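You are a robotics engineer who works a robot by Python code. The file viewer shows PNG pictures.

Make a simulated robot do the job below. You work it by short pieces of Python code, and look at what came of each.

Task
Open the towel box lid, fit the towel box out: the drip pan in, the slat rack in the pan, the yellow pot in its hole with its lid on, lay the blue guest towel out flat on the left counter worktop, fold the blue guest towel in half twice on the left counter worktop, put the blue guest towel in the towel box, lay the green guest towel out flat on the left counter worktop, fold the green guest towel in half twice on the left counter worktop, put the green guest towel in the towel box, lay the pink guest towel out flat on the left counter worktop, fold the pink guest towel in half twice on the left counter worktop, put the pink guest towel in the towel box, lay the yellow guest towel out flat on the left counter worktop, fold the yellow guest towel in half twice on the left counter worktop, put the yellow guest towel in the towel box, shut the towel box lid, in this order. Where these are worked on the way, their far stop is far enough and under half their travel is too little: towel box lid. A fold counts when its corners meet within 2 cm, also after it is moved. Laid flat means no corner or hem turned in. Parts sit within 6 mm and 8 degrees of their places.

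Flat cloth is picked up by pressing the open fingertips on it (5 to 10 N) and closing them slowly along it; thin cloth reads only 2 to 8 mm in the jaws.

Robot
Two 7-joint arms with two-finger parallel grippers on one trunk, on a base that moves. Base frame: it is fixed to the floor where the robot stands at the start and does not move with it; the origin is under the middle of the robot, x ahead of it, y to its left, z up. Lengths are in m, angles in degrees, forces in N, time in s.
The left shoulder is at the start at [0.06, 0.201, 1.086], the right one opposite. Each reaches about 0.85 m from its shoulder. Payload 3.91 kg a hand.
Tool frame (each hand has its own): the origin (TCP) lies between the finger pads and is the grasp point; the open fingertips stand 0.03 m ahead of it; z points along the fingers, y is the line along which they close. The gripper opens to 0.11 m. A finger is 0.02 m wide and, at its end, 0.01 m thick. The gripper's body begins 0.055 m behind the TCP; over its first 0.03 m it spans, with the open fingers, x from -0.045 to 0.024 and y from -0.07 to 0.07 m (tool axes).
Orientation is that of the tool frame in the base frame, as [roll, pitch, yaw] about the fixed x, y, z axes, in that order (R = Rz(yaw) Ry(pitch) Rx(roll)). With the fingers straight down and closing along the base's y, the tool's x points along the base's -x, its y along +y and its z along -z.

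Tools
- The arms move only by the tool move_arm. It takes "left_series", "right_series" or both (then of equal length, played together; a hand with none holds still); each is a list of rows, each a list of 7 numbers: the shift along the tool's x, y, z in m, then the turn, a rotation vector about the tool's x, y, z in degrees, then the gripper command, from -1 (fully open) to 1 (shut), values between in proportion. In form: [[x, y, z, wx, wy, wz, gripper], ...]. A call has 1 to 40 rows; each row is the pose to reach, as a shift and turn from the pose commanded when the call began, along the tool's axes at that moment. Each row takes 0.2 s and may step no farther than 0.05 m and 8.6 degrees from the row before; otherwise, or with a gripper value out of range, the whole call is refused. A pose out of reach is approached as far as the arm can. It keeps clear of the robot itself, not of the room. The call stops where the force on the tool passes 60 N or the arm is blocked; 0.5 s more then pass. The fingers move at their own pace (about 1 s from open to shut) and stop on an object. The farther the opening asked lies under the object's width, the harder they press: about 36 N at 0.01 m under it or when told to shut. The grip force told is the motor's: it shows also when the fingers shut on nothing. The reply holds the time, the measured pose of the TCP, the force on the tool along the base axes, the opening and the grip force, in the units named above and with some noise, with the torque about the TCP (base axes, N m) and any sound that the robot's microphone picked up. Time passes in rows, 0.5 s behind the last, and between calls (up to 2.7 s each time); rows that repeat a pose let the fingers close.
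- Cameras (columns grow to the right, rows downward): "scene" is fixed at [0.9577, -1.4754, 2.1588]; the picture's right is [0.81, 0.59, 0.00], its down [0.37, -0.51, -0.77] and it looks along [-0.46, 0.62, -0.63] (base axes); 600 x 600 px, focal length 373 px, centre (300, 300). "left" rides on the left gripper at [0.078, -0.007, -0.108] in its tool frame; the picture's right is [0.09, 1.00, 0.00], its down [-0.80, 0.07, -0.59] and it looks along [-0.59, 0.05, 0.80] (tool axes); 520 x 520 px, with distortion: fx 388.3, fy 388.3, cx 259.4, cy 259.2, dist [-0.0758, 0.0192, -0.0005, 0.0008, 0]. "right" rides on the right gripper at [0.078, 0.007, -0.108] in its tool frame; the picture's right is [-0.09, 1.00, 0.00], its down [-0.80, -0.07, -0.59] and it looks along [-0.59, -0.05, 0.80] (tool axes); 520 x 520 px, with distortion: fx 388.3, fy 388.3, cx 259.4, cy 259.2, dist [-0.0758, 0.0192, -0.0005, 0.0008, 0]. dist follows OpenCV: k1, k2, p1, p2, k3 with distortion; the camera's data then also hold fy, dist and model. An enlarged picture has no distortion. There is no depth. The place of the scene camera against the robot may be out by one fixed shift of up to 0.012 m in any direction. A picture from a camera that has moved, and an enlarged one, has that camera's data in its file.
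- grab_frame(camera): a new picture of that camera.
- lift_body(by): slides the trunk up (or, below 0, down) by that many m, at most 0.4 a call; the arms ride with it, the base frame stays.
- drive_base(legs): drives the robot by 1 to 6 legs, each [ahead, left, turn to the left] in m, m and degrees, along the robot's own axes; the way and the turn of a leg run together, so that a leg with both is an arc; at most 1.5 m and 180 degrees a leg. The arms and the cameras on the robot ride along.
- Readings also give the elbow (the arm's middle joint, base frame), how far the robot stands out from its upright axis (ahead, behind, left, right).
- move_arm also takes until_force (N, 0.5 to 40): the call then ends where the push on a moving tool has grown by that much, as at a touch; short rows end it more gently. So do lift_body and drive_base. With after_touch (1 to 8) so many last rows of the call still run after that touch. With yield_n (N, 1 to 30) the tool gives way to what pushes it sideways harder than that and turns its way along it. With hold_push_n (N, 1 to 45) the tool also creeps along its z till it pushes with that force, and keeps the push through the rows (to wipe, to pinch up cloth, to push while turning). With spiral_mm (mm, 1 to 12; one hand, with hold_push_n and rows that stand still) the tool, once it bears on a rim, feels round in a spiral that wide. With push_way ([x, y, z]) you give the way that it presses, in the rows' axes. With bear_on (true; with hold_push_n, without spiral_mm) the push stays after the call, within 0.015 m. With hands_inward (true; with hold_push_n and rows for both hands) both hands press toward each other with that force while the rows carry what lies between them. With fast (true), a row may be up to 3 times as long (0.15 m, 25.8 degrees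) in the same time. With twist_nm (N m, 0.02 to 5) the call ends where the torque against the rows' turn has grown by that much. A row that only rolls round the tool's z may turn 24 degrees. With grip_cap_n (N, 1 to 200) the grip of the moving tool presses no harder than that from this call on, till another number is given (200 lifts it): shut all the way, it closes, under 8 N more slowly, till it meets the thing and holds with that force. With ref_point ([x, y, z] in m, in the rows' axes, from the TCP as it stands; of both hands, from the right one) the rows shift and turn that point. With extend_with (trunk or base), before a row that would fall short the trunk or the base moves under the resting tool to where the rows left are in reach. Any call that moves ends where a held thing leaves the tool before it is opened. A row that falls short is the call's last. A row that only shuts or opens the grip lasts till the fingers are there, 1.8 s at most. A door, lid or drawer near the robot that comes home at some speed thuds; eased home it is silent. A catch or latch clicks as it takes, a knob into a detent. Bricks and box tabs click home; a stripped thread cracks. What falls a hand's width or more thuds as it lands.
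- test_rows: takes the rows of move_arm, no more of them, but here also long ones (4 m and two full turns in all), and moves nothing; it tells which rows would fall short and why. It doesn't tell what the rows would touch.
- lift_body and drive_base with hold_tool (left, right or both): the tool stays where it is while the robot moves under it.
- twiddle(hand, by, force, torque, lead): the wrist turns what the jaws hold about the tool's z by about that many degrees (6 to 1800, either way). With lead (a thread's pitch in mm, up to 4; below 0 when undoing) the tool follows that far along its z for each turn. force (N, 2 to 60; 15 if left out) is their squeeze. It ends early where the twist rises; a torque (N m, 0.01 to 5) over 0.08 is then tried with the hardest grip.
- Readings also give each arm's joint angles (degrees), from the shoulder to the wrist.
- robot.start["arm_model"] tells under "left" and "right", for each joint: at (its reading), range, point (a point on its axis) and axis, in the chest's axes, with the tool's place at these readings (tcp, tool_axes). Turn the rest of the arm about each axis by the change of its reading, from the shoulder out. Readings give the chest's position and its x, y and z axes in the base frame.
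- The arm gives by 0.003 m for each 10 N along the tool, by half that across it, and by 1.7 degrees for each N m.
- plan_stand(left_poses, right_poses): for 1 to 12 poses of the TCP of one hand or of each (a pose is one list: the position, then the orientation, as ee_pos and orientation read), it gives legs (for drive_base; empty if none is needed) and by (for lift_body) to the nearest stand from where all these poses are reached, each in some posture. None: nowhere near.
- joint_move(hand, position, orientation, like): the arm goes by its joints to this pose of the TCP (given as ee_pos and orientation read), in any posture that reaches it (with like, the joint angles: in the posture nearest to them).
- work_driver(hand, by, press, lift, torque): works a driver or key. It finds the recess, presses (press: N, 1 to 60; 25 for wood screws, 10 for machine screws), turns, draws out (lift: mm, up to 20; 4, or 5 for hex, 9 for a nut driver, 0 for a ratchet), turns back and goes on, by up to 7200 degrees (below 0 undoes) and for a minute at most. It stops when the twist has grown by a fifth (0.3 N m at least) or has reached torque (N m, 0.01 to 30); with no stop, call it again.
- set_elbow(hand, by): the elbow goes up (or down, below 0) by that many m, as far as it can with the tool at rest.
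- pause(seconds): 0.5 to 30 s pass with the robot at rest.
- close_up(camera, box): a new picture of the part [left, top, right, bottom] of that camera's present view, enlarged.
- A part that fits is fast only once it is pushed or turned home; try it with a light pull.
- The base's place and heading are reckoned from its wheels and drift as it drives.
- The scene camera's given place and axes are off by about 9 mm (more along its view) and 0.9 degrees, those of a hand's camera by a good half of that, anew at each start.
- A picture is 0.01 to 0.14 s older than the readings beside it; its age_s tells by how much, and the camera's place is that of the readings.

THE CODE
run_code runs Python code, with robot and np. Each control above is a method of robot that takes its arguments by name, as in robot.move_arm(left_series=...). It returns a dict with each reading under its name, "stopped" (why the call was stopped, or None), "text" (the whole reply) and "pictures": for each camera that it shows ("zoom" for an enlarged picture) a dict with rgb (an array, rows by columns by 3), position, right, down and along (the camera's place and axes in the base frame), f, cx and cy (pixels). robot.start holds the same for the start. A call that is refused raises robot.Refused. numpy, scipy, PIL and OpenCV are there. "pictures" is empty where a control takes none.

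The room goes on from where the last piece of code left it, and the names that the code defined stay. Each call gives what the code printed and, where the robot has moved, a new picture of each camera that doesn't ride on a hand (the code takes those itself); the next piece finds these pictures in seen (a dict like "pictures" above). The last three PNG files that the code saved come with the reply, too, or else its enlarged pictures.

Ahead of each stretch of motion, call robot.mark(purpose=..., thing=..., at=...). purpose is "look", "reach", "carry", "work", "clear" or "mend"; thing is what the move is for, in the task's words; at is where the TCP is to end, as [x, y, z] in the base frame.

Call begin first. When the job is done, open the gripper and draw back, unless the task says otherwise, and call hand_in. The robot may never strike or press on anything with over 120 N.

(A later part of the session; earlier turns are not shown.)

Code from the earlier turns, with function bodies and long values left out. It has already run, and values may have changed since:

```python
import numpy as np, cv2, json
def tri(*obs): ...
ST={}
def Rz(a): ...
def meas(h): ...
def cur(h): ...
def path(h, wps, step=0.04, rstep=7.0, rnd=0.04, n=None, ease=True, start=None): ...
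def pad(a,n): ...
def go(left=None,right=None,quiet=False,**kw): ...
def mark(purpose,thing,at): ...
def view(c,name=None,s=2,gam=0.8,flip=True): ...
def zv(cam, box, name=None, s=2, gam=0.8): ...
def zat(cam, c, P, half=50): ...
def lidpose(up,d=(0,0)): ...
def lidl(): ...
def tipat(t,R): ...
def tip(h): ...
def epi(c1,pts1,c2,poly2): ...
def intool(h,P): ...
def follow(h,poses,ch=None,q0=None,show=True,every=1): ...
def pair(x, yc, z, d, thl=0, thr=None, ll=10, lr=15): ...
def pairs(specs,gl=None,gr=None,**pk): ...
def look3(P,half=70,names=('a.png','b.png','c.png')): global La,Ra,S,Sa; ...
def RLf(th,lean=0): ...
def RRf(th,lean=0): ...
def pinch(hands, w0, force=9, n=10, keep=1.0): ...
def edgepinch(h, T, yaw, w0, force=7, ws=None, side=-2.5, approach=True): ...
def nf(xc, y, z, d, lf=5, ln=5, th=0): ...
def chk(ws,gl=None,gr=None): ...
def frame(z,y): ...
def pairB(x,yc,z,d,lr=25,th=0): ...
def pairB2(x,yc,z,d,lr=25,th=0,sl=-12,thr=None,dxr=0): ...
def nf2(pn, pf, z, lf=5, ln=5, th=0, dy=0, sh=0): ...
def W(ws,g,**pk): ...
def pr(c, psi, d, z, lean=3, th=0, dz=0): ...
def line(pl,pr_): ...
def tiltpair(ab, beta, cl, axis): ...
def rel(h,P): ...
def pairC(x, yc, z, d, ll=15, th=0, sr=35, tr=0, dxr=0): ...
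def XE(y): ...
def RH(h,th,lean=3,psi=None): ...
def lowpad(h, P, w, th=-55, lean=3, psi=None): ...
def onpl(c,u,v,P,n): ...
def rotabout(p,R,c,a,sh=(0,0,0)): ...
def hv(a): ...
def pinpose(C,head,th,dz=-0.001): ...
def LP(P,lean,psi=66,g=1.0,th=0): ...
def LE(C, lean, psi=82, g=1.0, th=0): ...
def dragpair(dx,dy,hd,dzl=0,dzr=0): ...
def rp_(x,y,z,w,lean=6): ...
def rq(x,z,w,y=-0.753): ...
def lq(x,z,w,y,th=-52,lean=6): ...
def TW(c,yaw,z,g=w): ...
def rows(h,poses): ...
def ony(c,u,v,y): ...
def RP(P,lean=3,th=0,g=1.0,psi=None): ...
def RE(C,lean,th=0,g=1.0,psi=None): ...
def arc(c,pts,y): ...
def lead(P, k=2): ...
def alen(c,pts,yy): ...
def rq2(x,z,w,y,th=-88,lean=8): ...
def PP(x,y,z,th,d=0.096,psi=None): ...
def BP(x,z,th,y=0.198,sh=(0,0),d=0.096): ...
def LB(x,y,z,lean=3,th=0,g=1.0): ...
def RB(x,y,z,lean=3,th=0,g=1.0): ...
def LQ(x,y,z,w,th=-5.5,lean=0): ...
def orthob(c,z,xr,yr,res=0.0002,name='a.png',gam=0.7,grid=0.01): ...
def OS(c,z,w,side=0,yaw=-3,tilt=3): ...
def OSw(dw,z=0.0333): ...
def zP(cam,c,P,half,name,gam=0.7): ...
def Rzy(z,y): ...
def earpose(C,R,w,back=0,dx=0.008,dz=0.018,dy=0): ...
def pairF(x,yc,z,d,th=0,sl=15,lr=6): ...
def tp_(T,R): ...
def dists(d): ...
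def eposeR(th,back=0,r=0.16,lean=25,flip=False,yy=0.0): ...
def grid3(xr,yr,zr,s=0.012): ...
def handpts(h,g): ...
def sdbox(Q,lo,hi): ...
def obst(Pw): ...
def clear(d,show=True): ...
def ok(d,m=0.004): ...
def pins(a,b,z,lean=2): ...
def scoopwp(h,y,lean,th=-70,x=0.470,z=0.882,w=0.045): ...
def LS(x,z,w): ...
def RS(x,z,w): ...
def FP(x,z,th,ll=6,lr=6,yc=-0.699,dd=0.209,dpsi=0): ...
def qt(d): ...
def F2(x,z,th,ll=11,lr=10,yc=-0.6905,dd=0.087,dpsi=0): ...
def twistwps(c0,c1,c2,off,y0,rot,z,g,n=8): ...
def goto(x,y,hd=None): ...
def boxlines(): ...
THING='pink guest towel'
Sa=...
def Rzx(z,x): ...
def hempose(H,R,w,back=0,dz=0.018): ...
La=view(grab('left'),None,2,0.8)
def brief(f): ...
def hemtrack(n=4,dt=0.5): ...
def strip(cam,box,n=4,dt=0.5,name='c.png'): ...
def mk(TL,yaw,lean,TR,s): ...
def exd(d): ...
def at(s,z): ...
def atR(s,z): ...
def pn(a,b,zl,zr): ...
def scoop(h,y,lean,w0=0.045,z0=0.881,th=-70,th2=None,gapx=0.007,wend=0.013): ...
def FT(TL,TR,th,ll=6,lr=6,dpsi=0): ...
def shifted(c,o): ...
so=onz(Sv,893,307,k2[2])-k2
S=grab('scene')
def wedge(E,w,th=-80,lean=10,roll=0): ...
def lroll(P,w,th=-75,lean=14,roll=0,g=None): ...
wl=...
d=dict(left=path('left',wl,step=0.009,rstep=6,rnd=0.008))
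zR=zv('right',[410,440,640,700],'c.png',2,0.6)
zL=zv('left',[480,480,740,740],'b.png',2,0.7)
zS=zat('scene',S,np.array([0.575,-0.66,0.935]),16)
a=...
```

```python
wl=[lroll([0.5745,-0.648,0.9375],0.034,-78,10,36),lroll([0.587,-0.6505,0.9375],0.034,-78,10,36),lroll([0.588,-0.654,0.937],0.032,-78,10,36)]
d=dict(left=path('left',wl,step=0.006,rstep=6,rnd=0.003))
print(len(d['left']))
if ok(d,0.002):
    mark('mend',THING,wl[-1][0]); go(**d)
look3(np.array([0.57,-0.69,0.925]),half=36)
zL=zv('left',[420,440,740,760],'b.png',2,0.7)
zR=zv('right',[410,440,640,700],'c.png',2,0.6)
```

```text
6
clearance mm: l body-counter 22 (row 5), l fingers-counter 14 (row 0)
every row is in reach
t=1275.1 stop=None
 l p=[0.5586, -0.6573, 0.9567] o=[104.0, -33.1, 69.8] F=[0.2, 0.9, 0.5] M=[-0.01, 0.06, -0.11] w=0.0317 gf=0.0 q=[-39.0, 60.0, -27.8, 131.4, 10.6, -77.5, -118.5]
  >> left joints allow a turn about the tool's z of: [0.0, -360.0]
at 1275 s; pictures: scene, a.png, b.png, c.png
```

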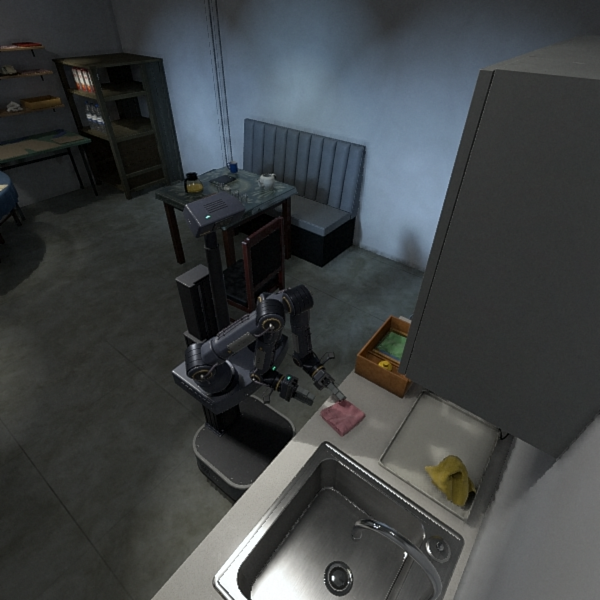

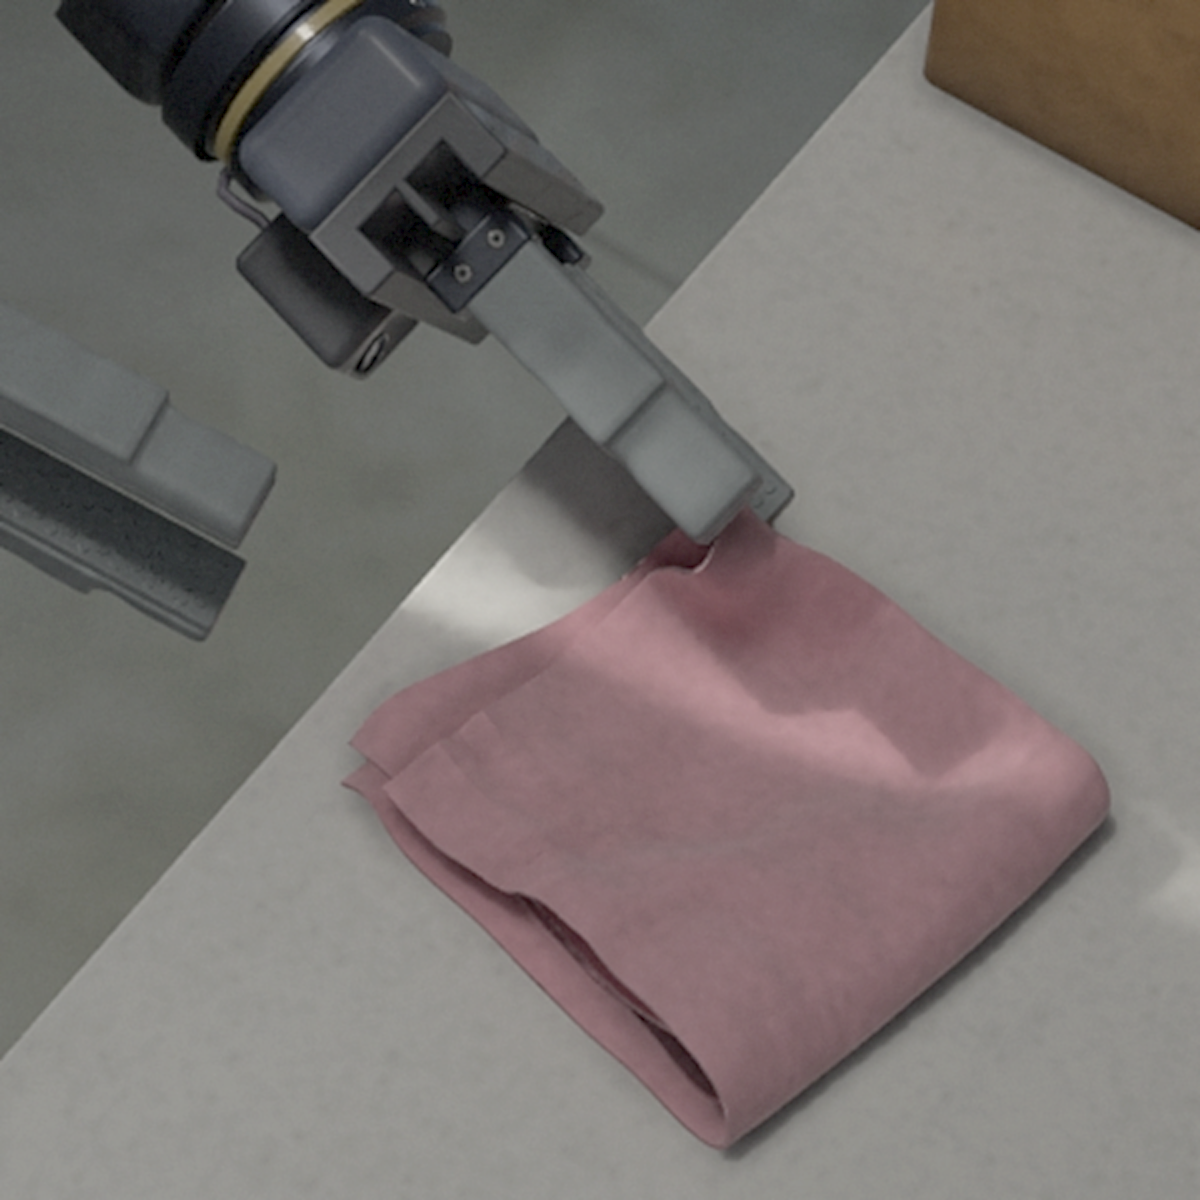

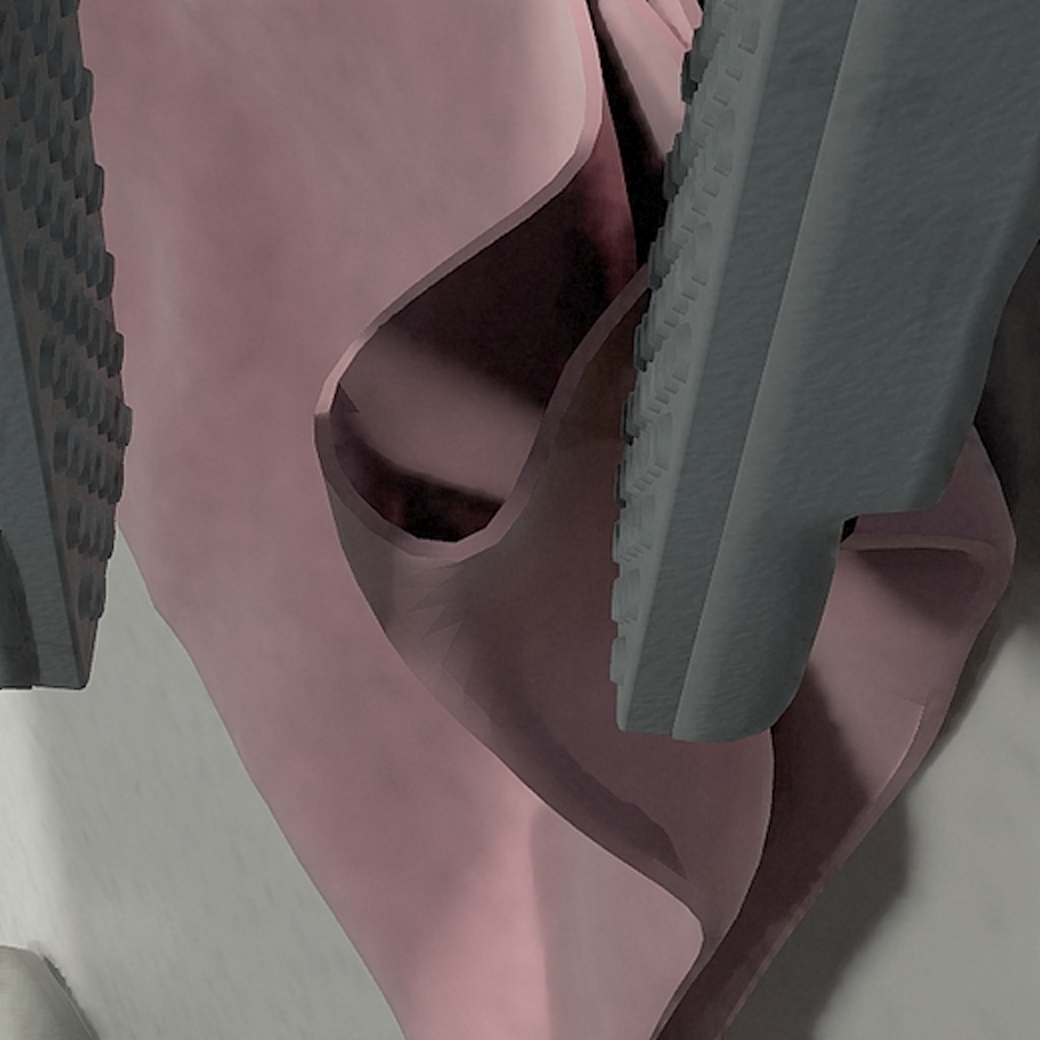

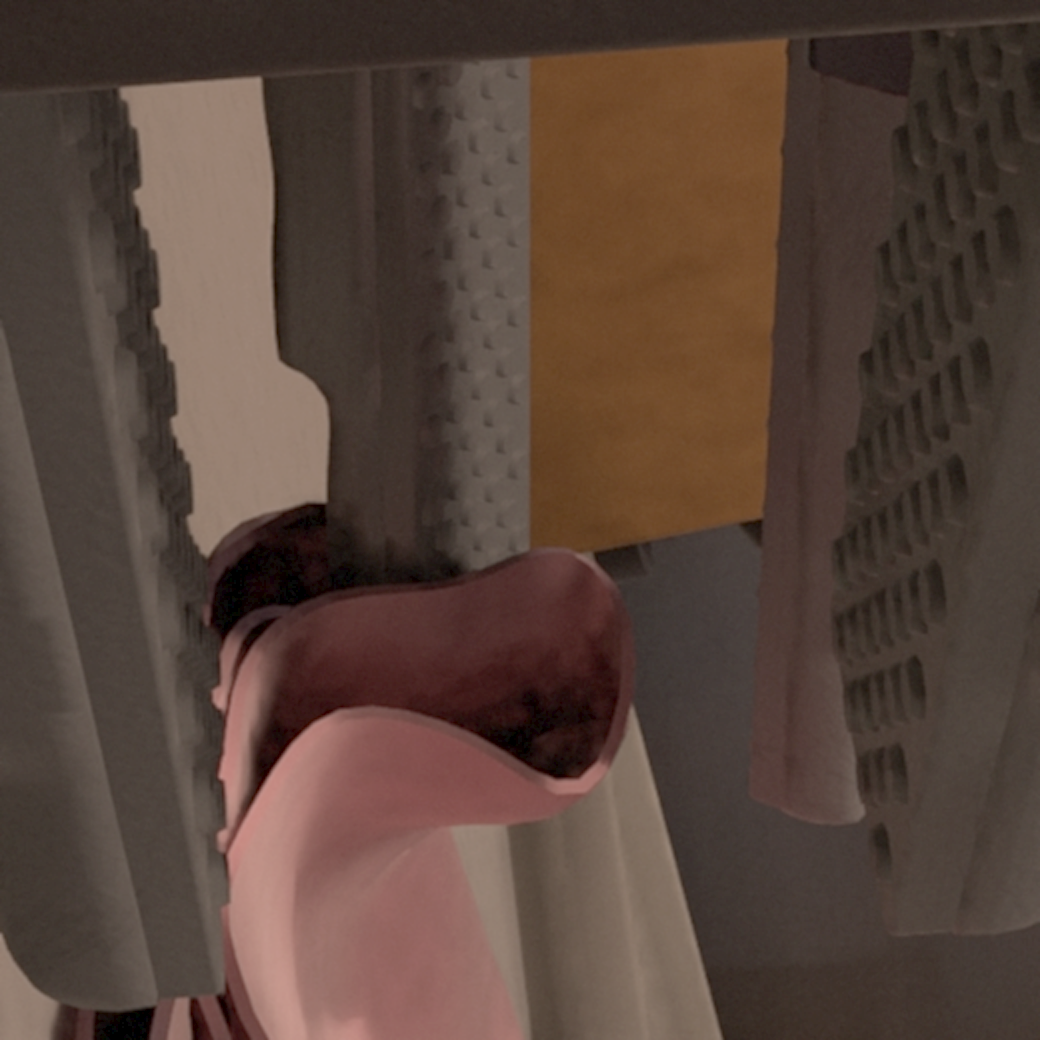

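```python
print(ST['t'],meas('left'),ST['left_width'],meas('right'),ST['right_width'])
print('L3');a=epi(zL,[(440,552),(490,535),(525,485),(550,415),(590,340),(640,275)],zR,[(600,575),(575,555),(545,550),(510,562),(465,580),(400,588),(335,595),(285,615),(248,650),(228,720)])
for P_ in a: print(rel('left',P_))
print('L4');a=epi(zL,[(400,540),(350,500),(325,440),(325,400),(360,345),(420,285),(500,225),(570,170),(592,120)],zR,[(545,550),(590,562),(618,600),(628,660),(620,725),(600,770),(575,787),(545,782),(490,745),(430,720),(375,710),(330,720),(285,760),(230,850)])
for P_ in a: print(rel('left',P_))
```

```text
1275.1 (array([ 0.5586, -0.6573,  0.9567]), array([[ 0.2893,  0.0441,  0.9562],
       [ 0.7862, -0.5808, -0.2111],
       [ 0.5461,  0.8128, -0.2027]])) 0.0317 (array([ 0.4692, -0.7424,  0.9543]), array([[ 0.1443, -0.1714,  0.9746],
       [-0.989 ,  0.008 ,  0.1478],
       [-0.0332, -0.9852, -0.1684]])) 0.0328
L3
(440, 552) [600. 575.] [ 0.5777 -0.6566  0.95  ] [0.001, 0.001]
(490, 535) [590. 567.] [ 0.5767 -0.6556  0.9484] [0.0, 0.0]
(525, 485) [559. 552.] [ 0.5737 -0.6558  0.9461] [0.0, 0.0]
(550, 415) [524. 557.] [ 0.571  -0.6579  0.9433] [0.0, 0.0]
(590, 340) [471. 578.] [ 0.5689 -0.6608  0.9387] [0.0, 0.0]
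(640, 275) [413. 586.] [ 0.5666 -0.6624  0.934 ] [0.0, 0.0]
[  2.5  -5.  -10.6]
[  2.   -6.9 -11.4]
[ -0.3  -8.8 -13.7]
[ -4.2 -10.  -15.3]
[ -9.6 -12.2 -15.7]
[-14.1 -15.1 -16.6]
L4
(400, 540) [627. 652.] [ 0.5817 -0.6619  0.9501] [0.0, 0.0]
(350, 500) [620. 725.] [ 0.5839 -0.6684  0.949 ] [0.0006, 0.0006]
(325, 440) [621. 721.] [ 0.5803 -0.6707  0.9495] [0.0008, 0.0008]
(325, 400) [620. 723.] [ 0.5784 -0.6722  0.9492] [0.0004, 0.0004]
(360, 345) [620. 614.] [ 0.5698 -0.6673  0.9509] [0.0, 0.0]
(420, 285) [581. 560.] [ 0.5644 -0.6651  0.9486] [0.0, 0.0]
(500, 225) [453. 729.] [ 0.5708 -0.675   0.9354] [0.0, 0.0]
(570, 170) [388. 712.] [ 0.5675 -0.6745  0.9306] [0.0, 0.0]
(592, 120) [355. 714.] [ 0.5652 -0.676   0.9283] [0.0, 0.0]
[-0.6 -1.6 -5.6]
[-5.6  1.3 -1.9]
[-8.2  2.9 -5. ]
[-10.1   3.5  -6.4]
[ -7.8   1.6 -16. ]
[ -8.9  -1.8 -21.2]
[-22.   -6.5 -10.2]
[-25.2 -10.8 -12.5]
[-28.3 -12.  -14. ]
at 1275 s; pictures: none, as the robot has not moved
```

```python
wl=[lroll([0.589,-0.654,0.9375],0.020,-78,10,36),lroll([0.5895,-0.654,0.938],0.010,-78,10,36),lroll([0.5895,-0.654,0.938],0.003,-78,10,36,g=1.0)]
P_=path('left',wl,step=0.003,rstep=6,rnd=0.002)
P_=lead(P_,1)
P_=pad(P_,len(P_)+3)
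d=dict(left=P_)
print(len(d['left']))
mark('mend',THING,wl[-1][0]); go(**d)
look3(np.array([0.57,-0.69,0.925]),half=36)
zR=zv('right',[380,440,680,800],'c.png',2,0.6)
```

```text
9
t=1277.0 stop=None
 l p=[0.5596, -0.6485, 0.9463] o=[104.1, -33.2, 69.7] F=[0.3, 0.8, 0.5] M=[-0.02, 0.06, -0.1] w=0.0022 gf=36.4 q=[-37.2, 61.9, -28.4, 131.2, 8.9, -79.5, -117.4]
  >> left joints allow a turn about the tool's z of: [0.0, -360.0]
at 1277 s; pictures: scene, a.png, b.png, c.png
```

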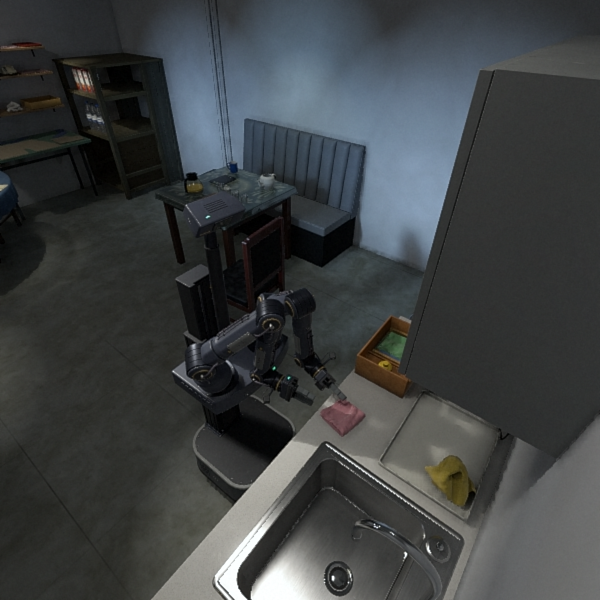

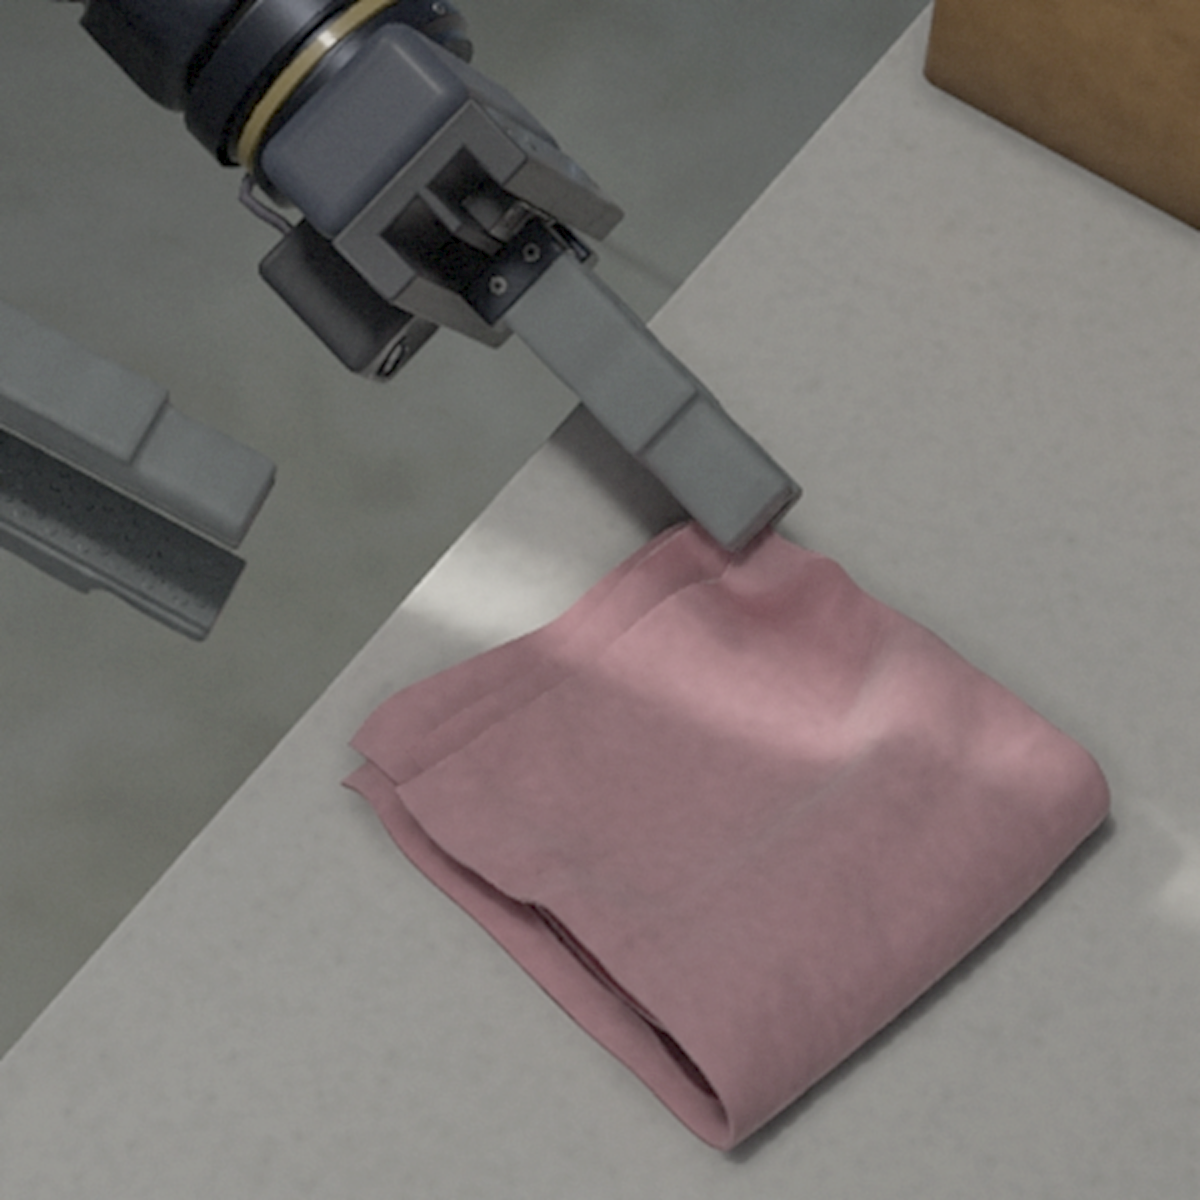

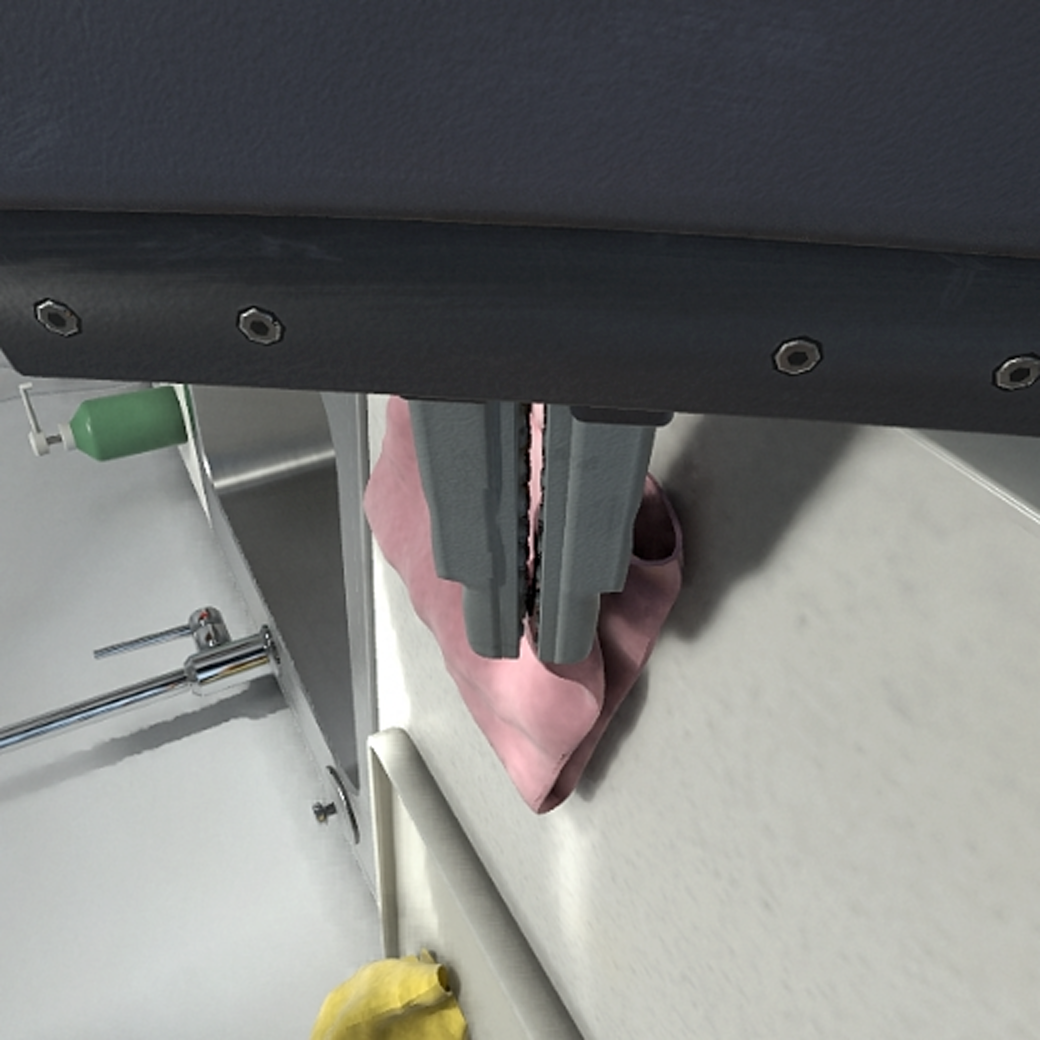

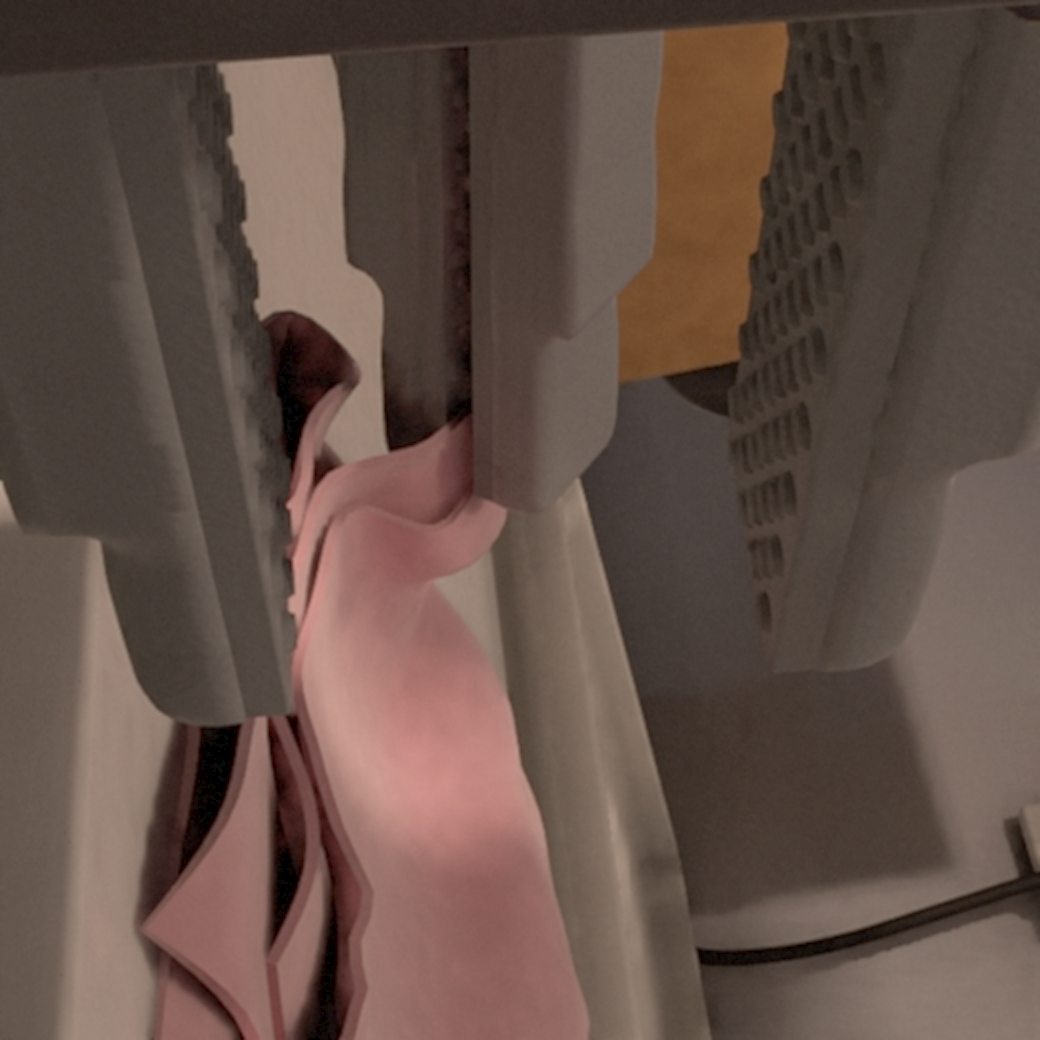

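```python
wl=[lroll([0.586,-0.648,0.947],0.003,-76,11,22,g=1.0),lroll([0.582,-0.642,0.962],0.003,-68,14,8,g=1.0),lroll([0.583,-0.640,0.976],0.003,-60,16,-2,g=1.0)]
d=dict(left=path('left',wl,step=0.008,rstep=5,rnd=0.008))
print(len(d['left']))
if ok(d,0.002):
    mark('mend',THING,wl[-1][0]); go(**d)
look3(np.array([0.58,-0.69,0.935]),half=36)
zR=zv('right',[330,440,760,1000],'c.png',2,0.6)
```

```text
11
clearance mm: l body-counter 18 (row 0), l fingers-counter 19 (row 0)
every row is in reach
t=1279.6 stop=None
 l p=[0.5579, -0.63, 0.9924] o=[119.3, 9.6, 74.6] F=[0.1, 0.3, 0.1] M=[0.0, -0.01, -0.05] w=0.0022 gf=35.8 q=[-25.9, 32.9, -20.2, 131.9, -6.6, -40.2, -86.8]
  >> left joints allow a turn about the tool's z of: [120.0, -360.0]
at 1280 s; pictures: scene, a.png, b.png, c.png
```

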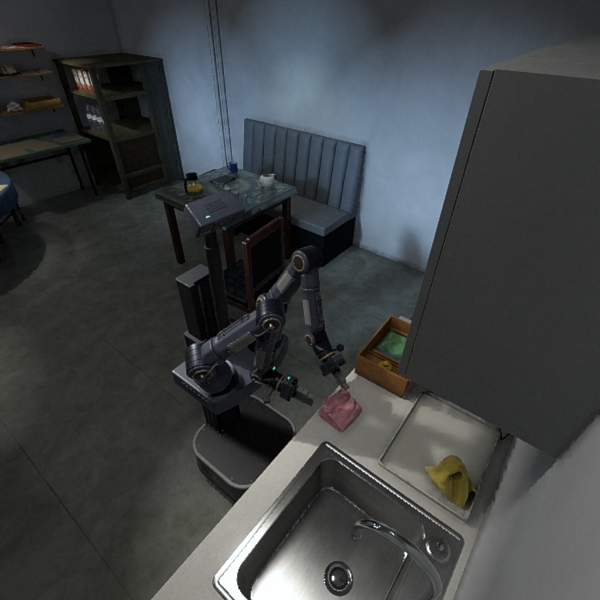

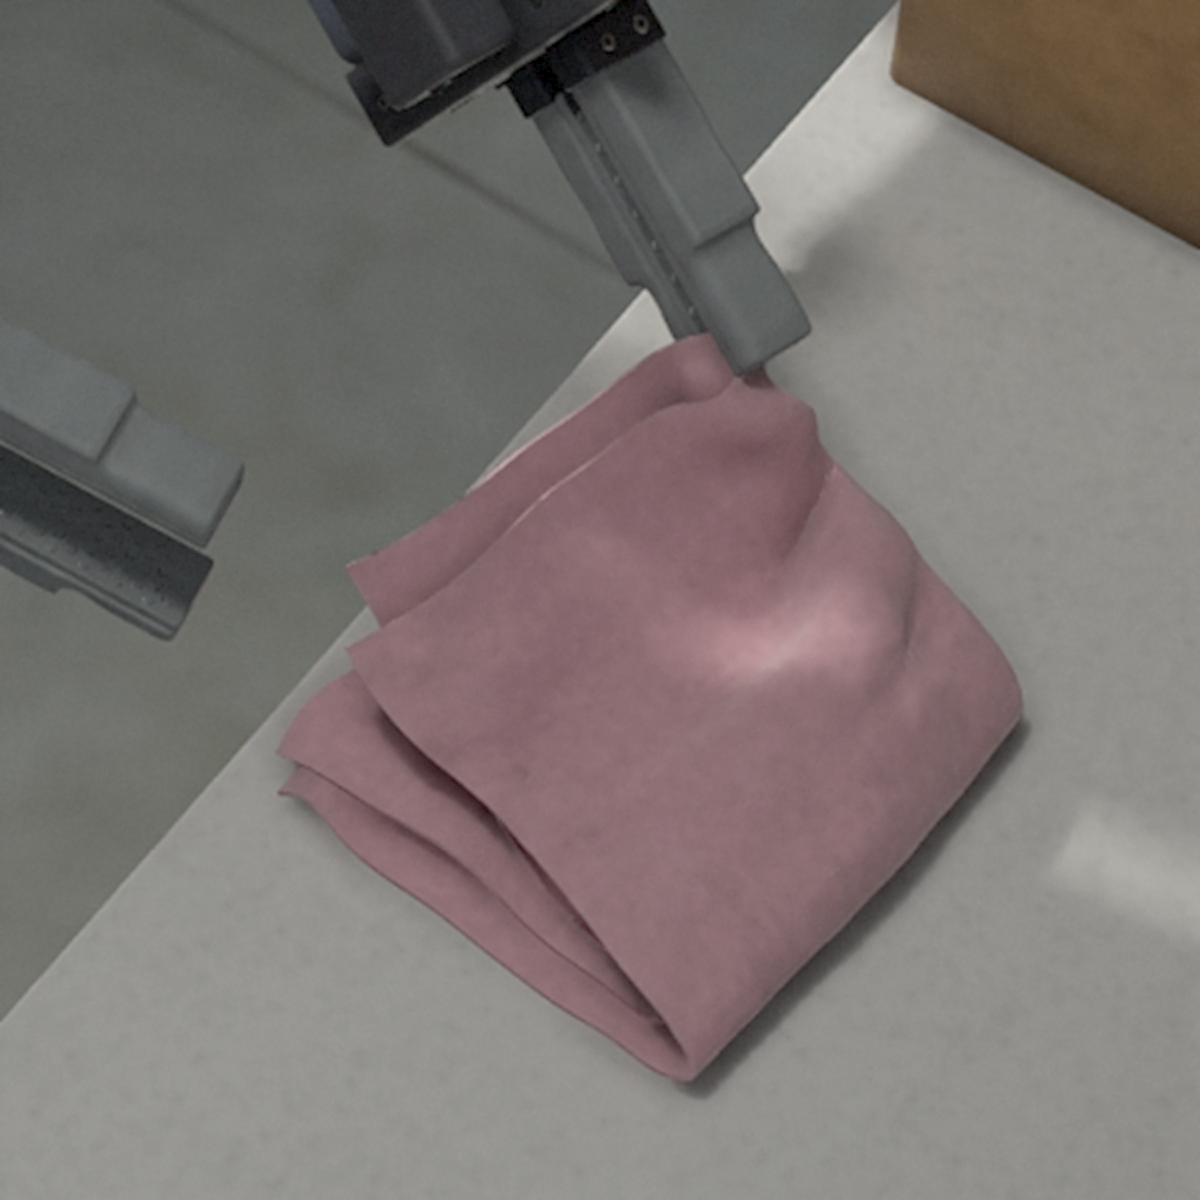

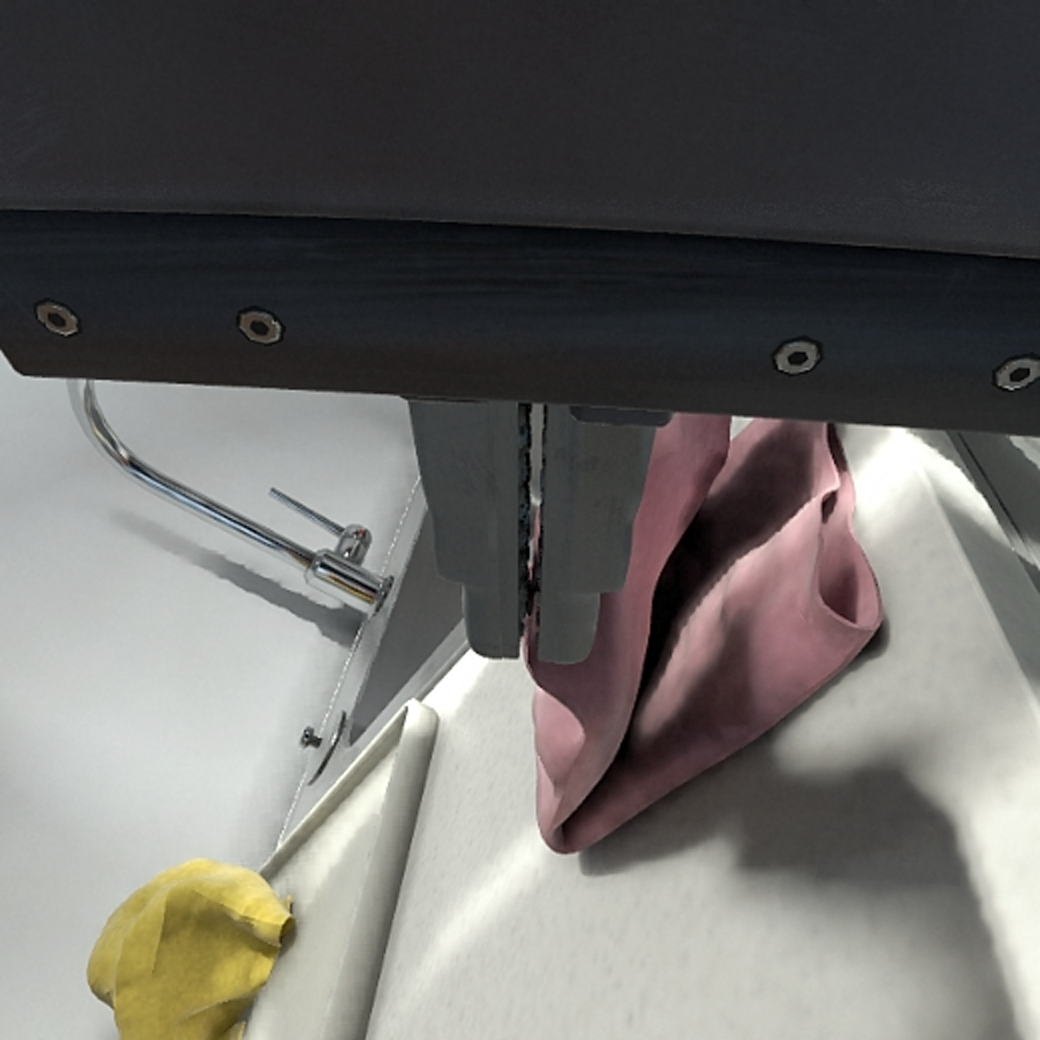

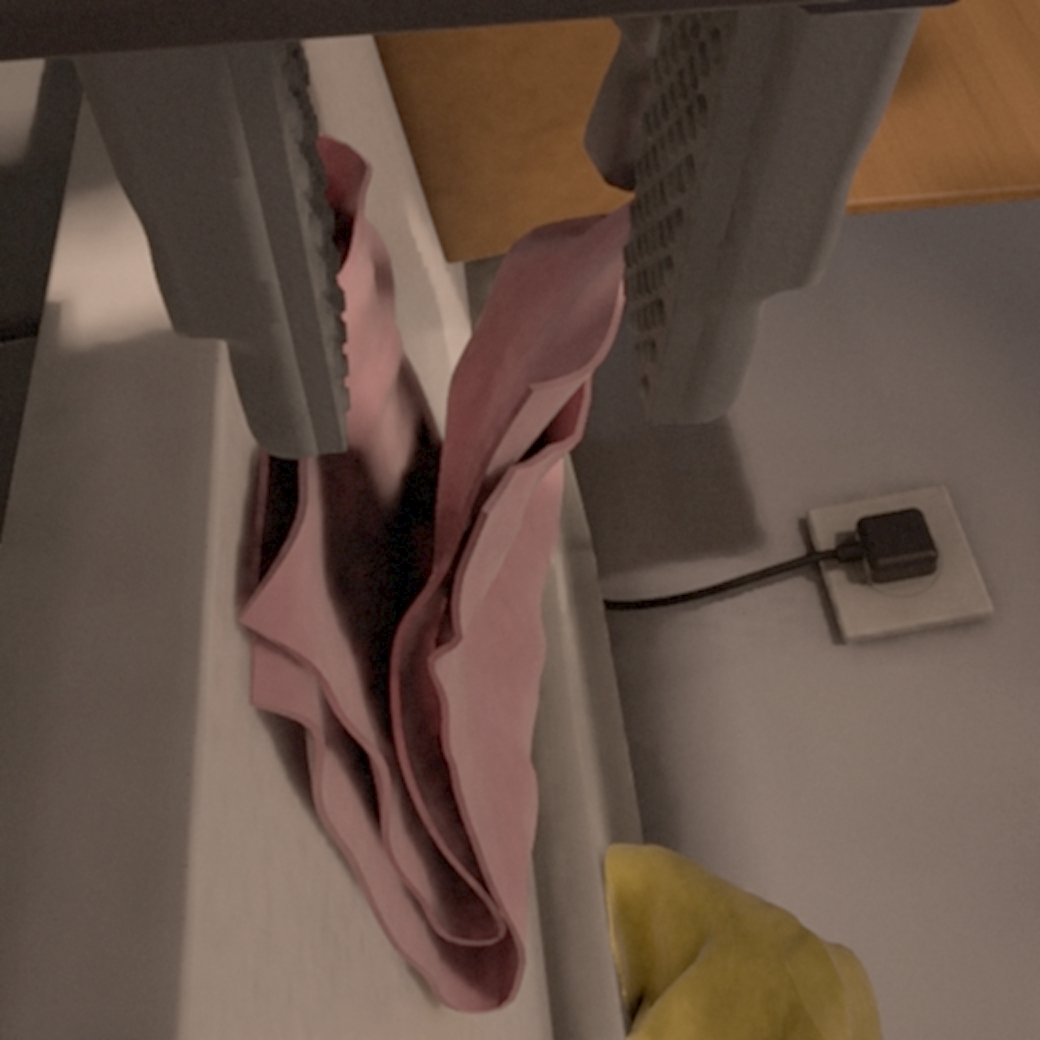

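```python
Ss=shifted(Sa,so)
C={}
for k,r_,s_ in (('bot',(254,706),(278,793)),('2nd',(242,622),(276,750)),('3rd',(532,387),(347,567)),('top',(433,657),(346,650))):
    a=tri((zR,*r_),(Ss,*s_)); C[k]=a[0]; print(k,a)
print('K hinge',tri((zR,495,1008),(Ss,688,1082)))
print('F hinge',tri((La,562,853),(Ss,1022,705)))
print('loF',tri((La,868,630),(zR,325,138)))
print(tip('left'))
```

```text
bot (array([ 0.5308, -0.7603,  0.9099]), [0.0035, 0.0035])
2nd (array([ 0.5243, -0.752 ,  0.9104]), [0.0031, 0.0031])
3rd (array([ 0.5237, -0.7261,  0.9506]), [0.0028, 0.0028])
top (array([ 0.5359, -0.7467,  0.9368]), [0.0065, 0.0065])
K hinge (array([ 0.6461, -0.77  ,  0.9178]), [0.0046, 0.0046])
F hinge (array([ 0.6598, -0.6471,  0.9176]), [0.0004, 0.0004])
loF (array([ 0.5462, -0.6433,  0.9189]), [0.0001, 0.0001])
[ 0.5825 -0.6393  0.9779]
at 1280 s; pictures: none, as the robot has not moved
```

```python
wl=[lroll([0.574,-0.643,0.963],0.003,-66,14,0,g=1.0),lroll([0.5675,-0.646,0.948],0.003,-73,12,3,g=1.0),lroll([0.5645,-0.6475,0.9345],0.003,-78,10,6,g=1.0)]
d=dict(left=path('left',wl,step=0.008,rstep=5,rnd=0.008))
print(len(d['left']))
if ok(d,0.002):
    mark('mend',THING,wl[-1][0]); go(**d)
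look3(np.array([0.58,-0.69,0.935]),half=36)
zR=zv('right',[330,440,760,1000],'c.png',2,0.6)
```

```text
9
clearance mm: l fingers-counter 17 (row 8)
every row is in reach
t=1281.8 stop=None
 l p=[0.5348, -0.6415, 0.9428] o=[101.5, -3.8, 76.5] F=[0.4, 0.7, 0.3] M=[-0.01, 0.07, -0.1] w=0.0022 gf=36.3 q=[-28.9, 60.4, -20.0, 135.4, 7.3, -86.7, -94.7]
  >> left joints allow a turn about the tool's z of: [20.0, -360.0]
at 1282 s; pictures: scene, a.png, b.png, c.png
```

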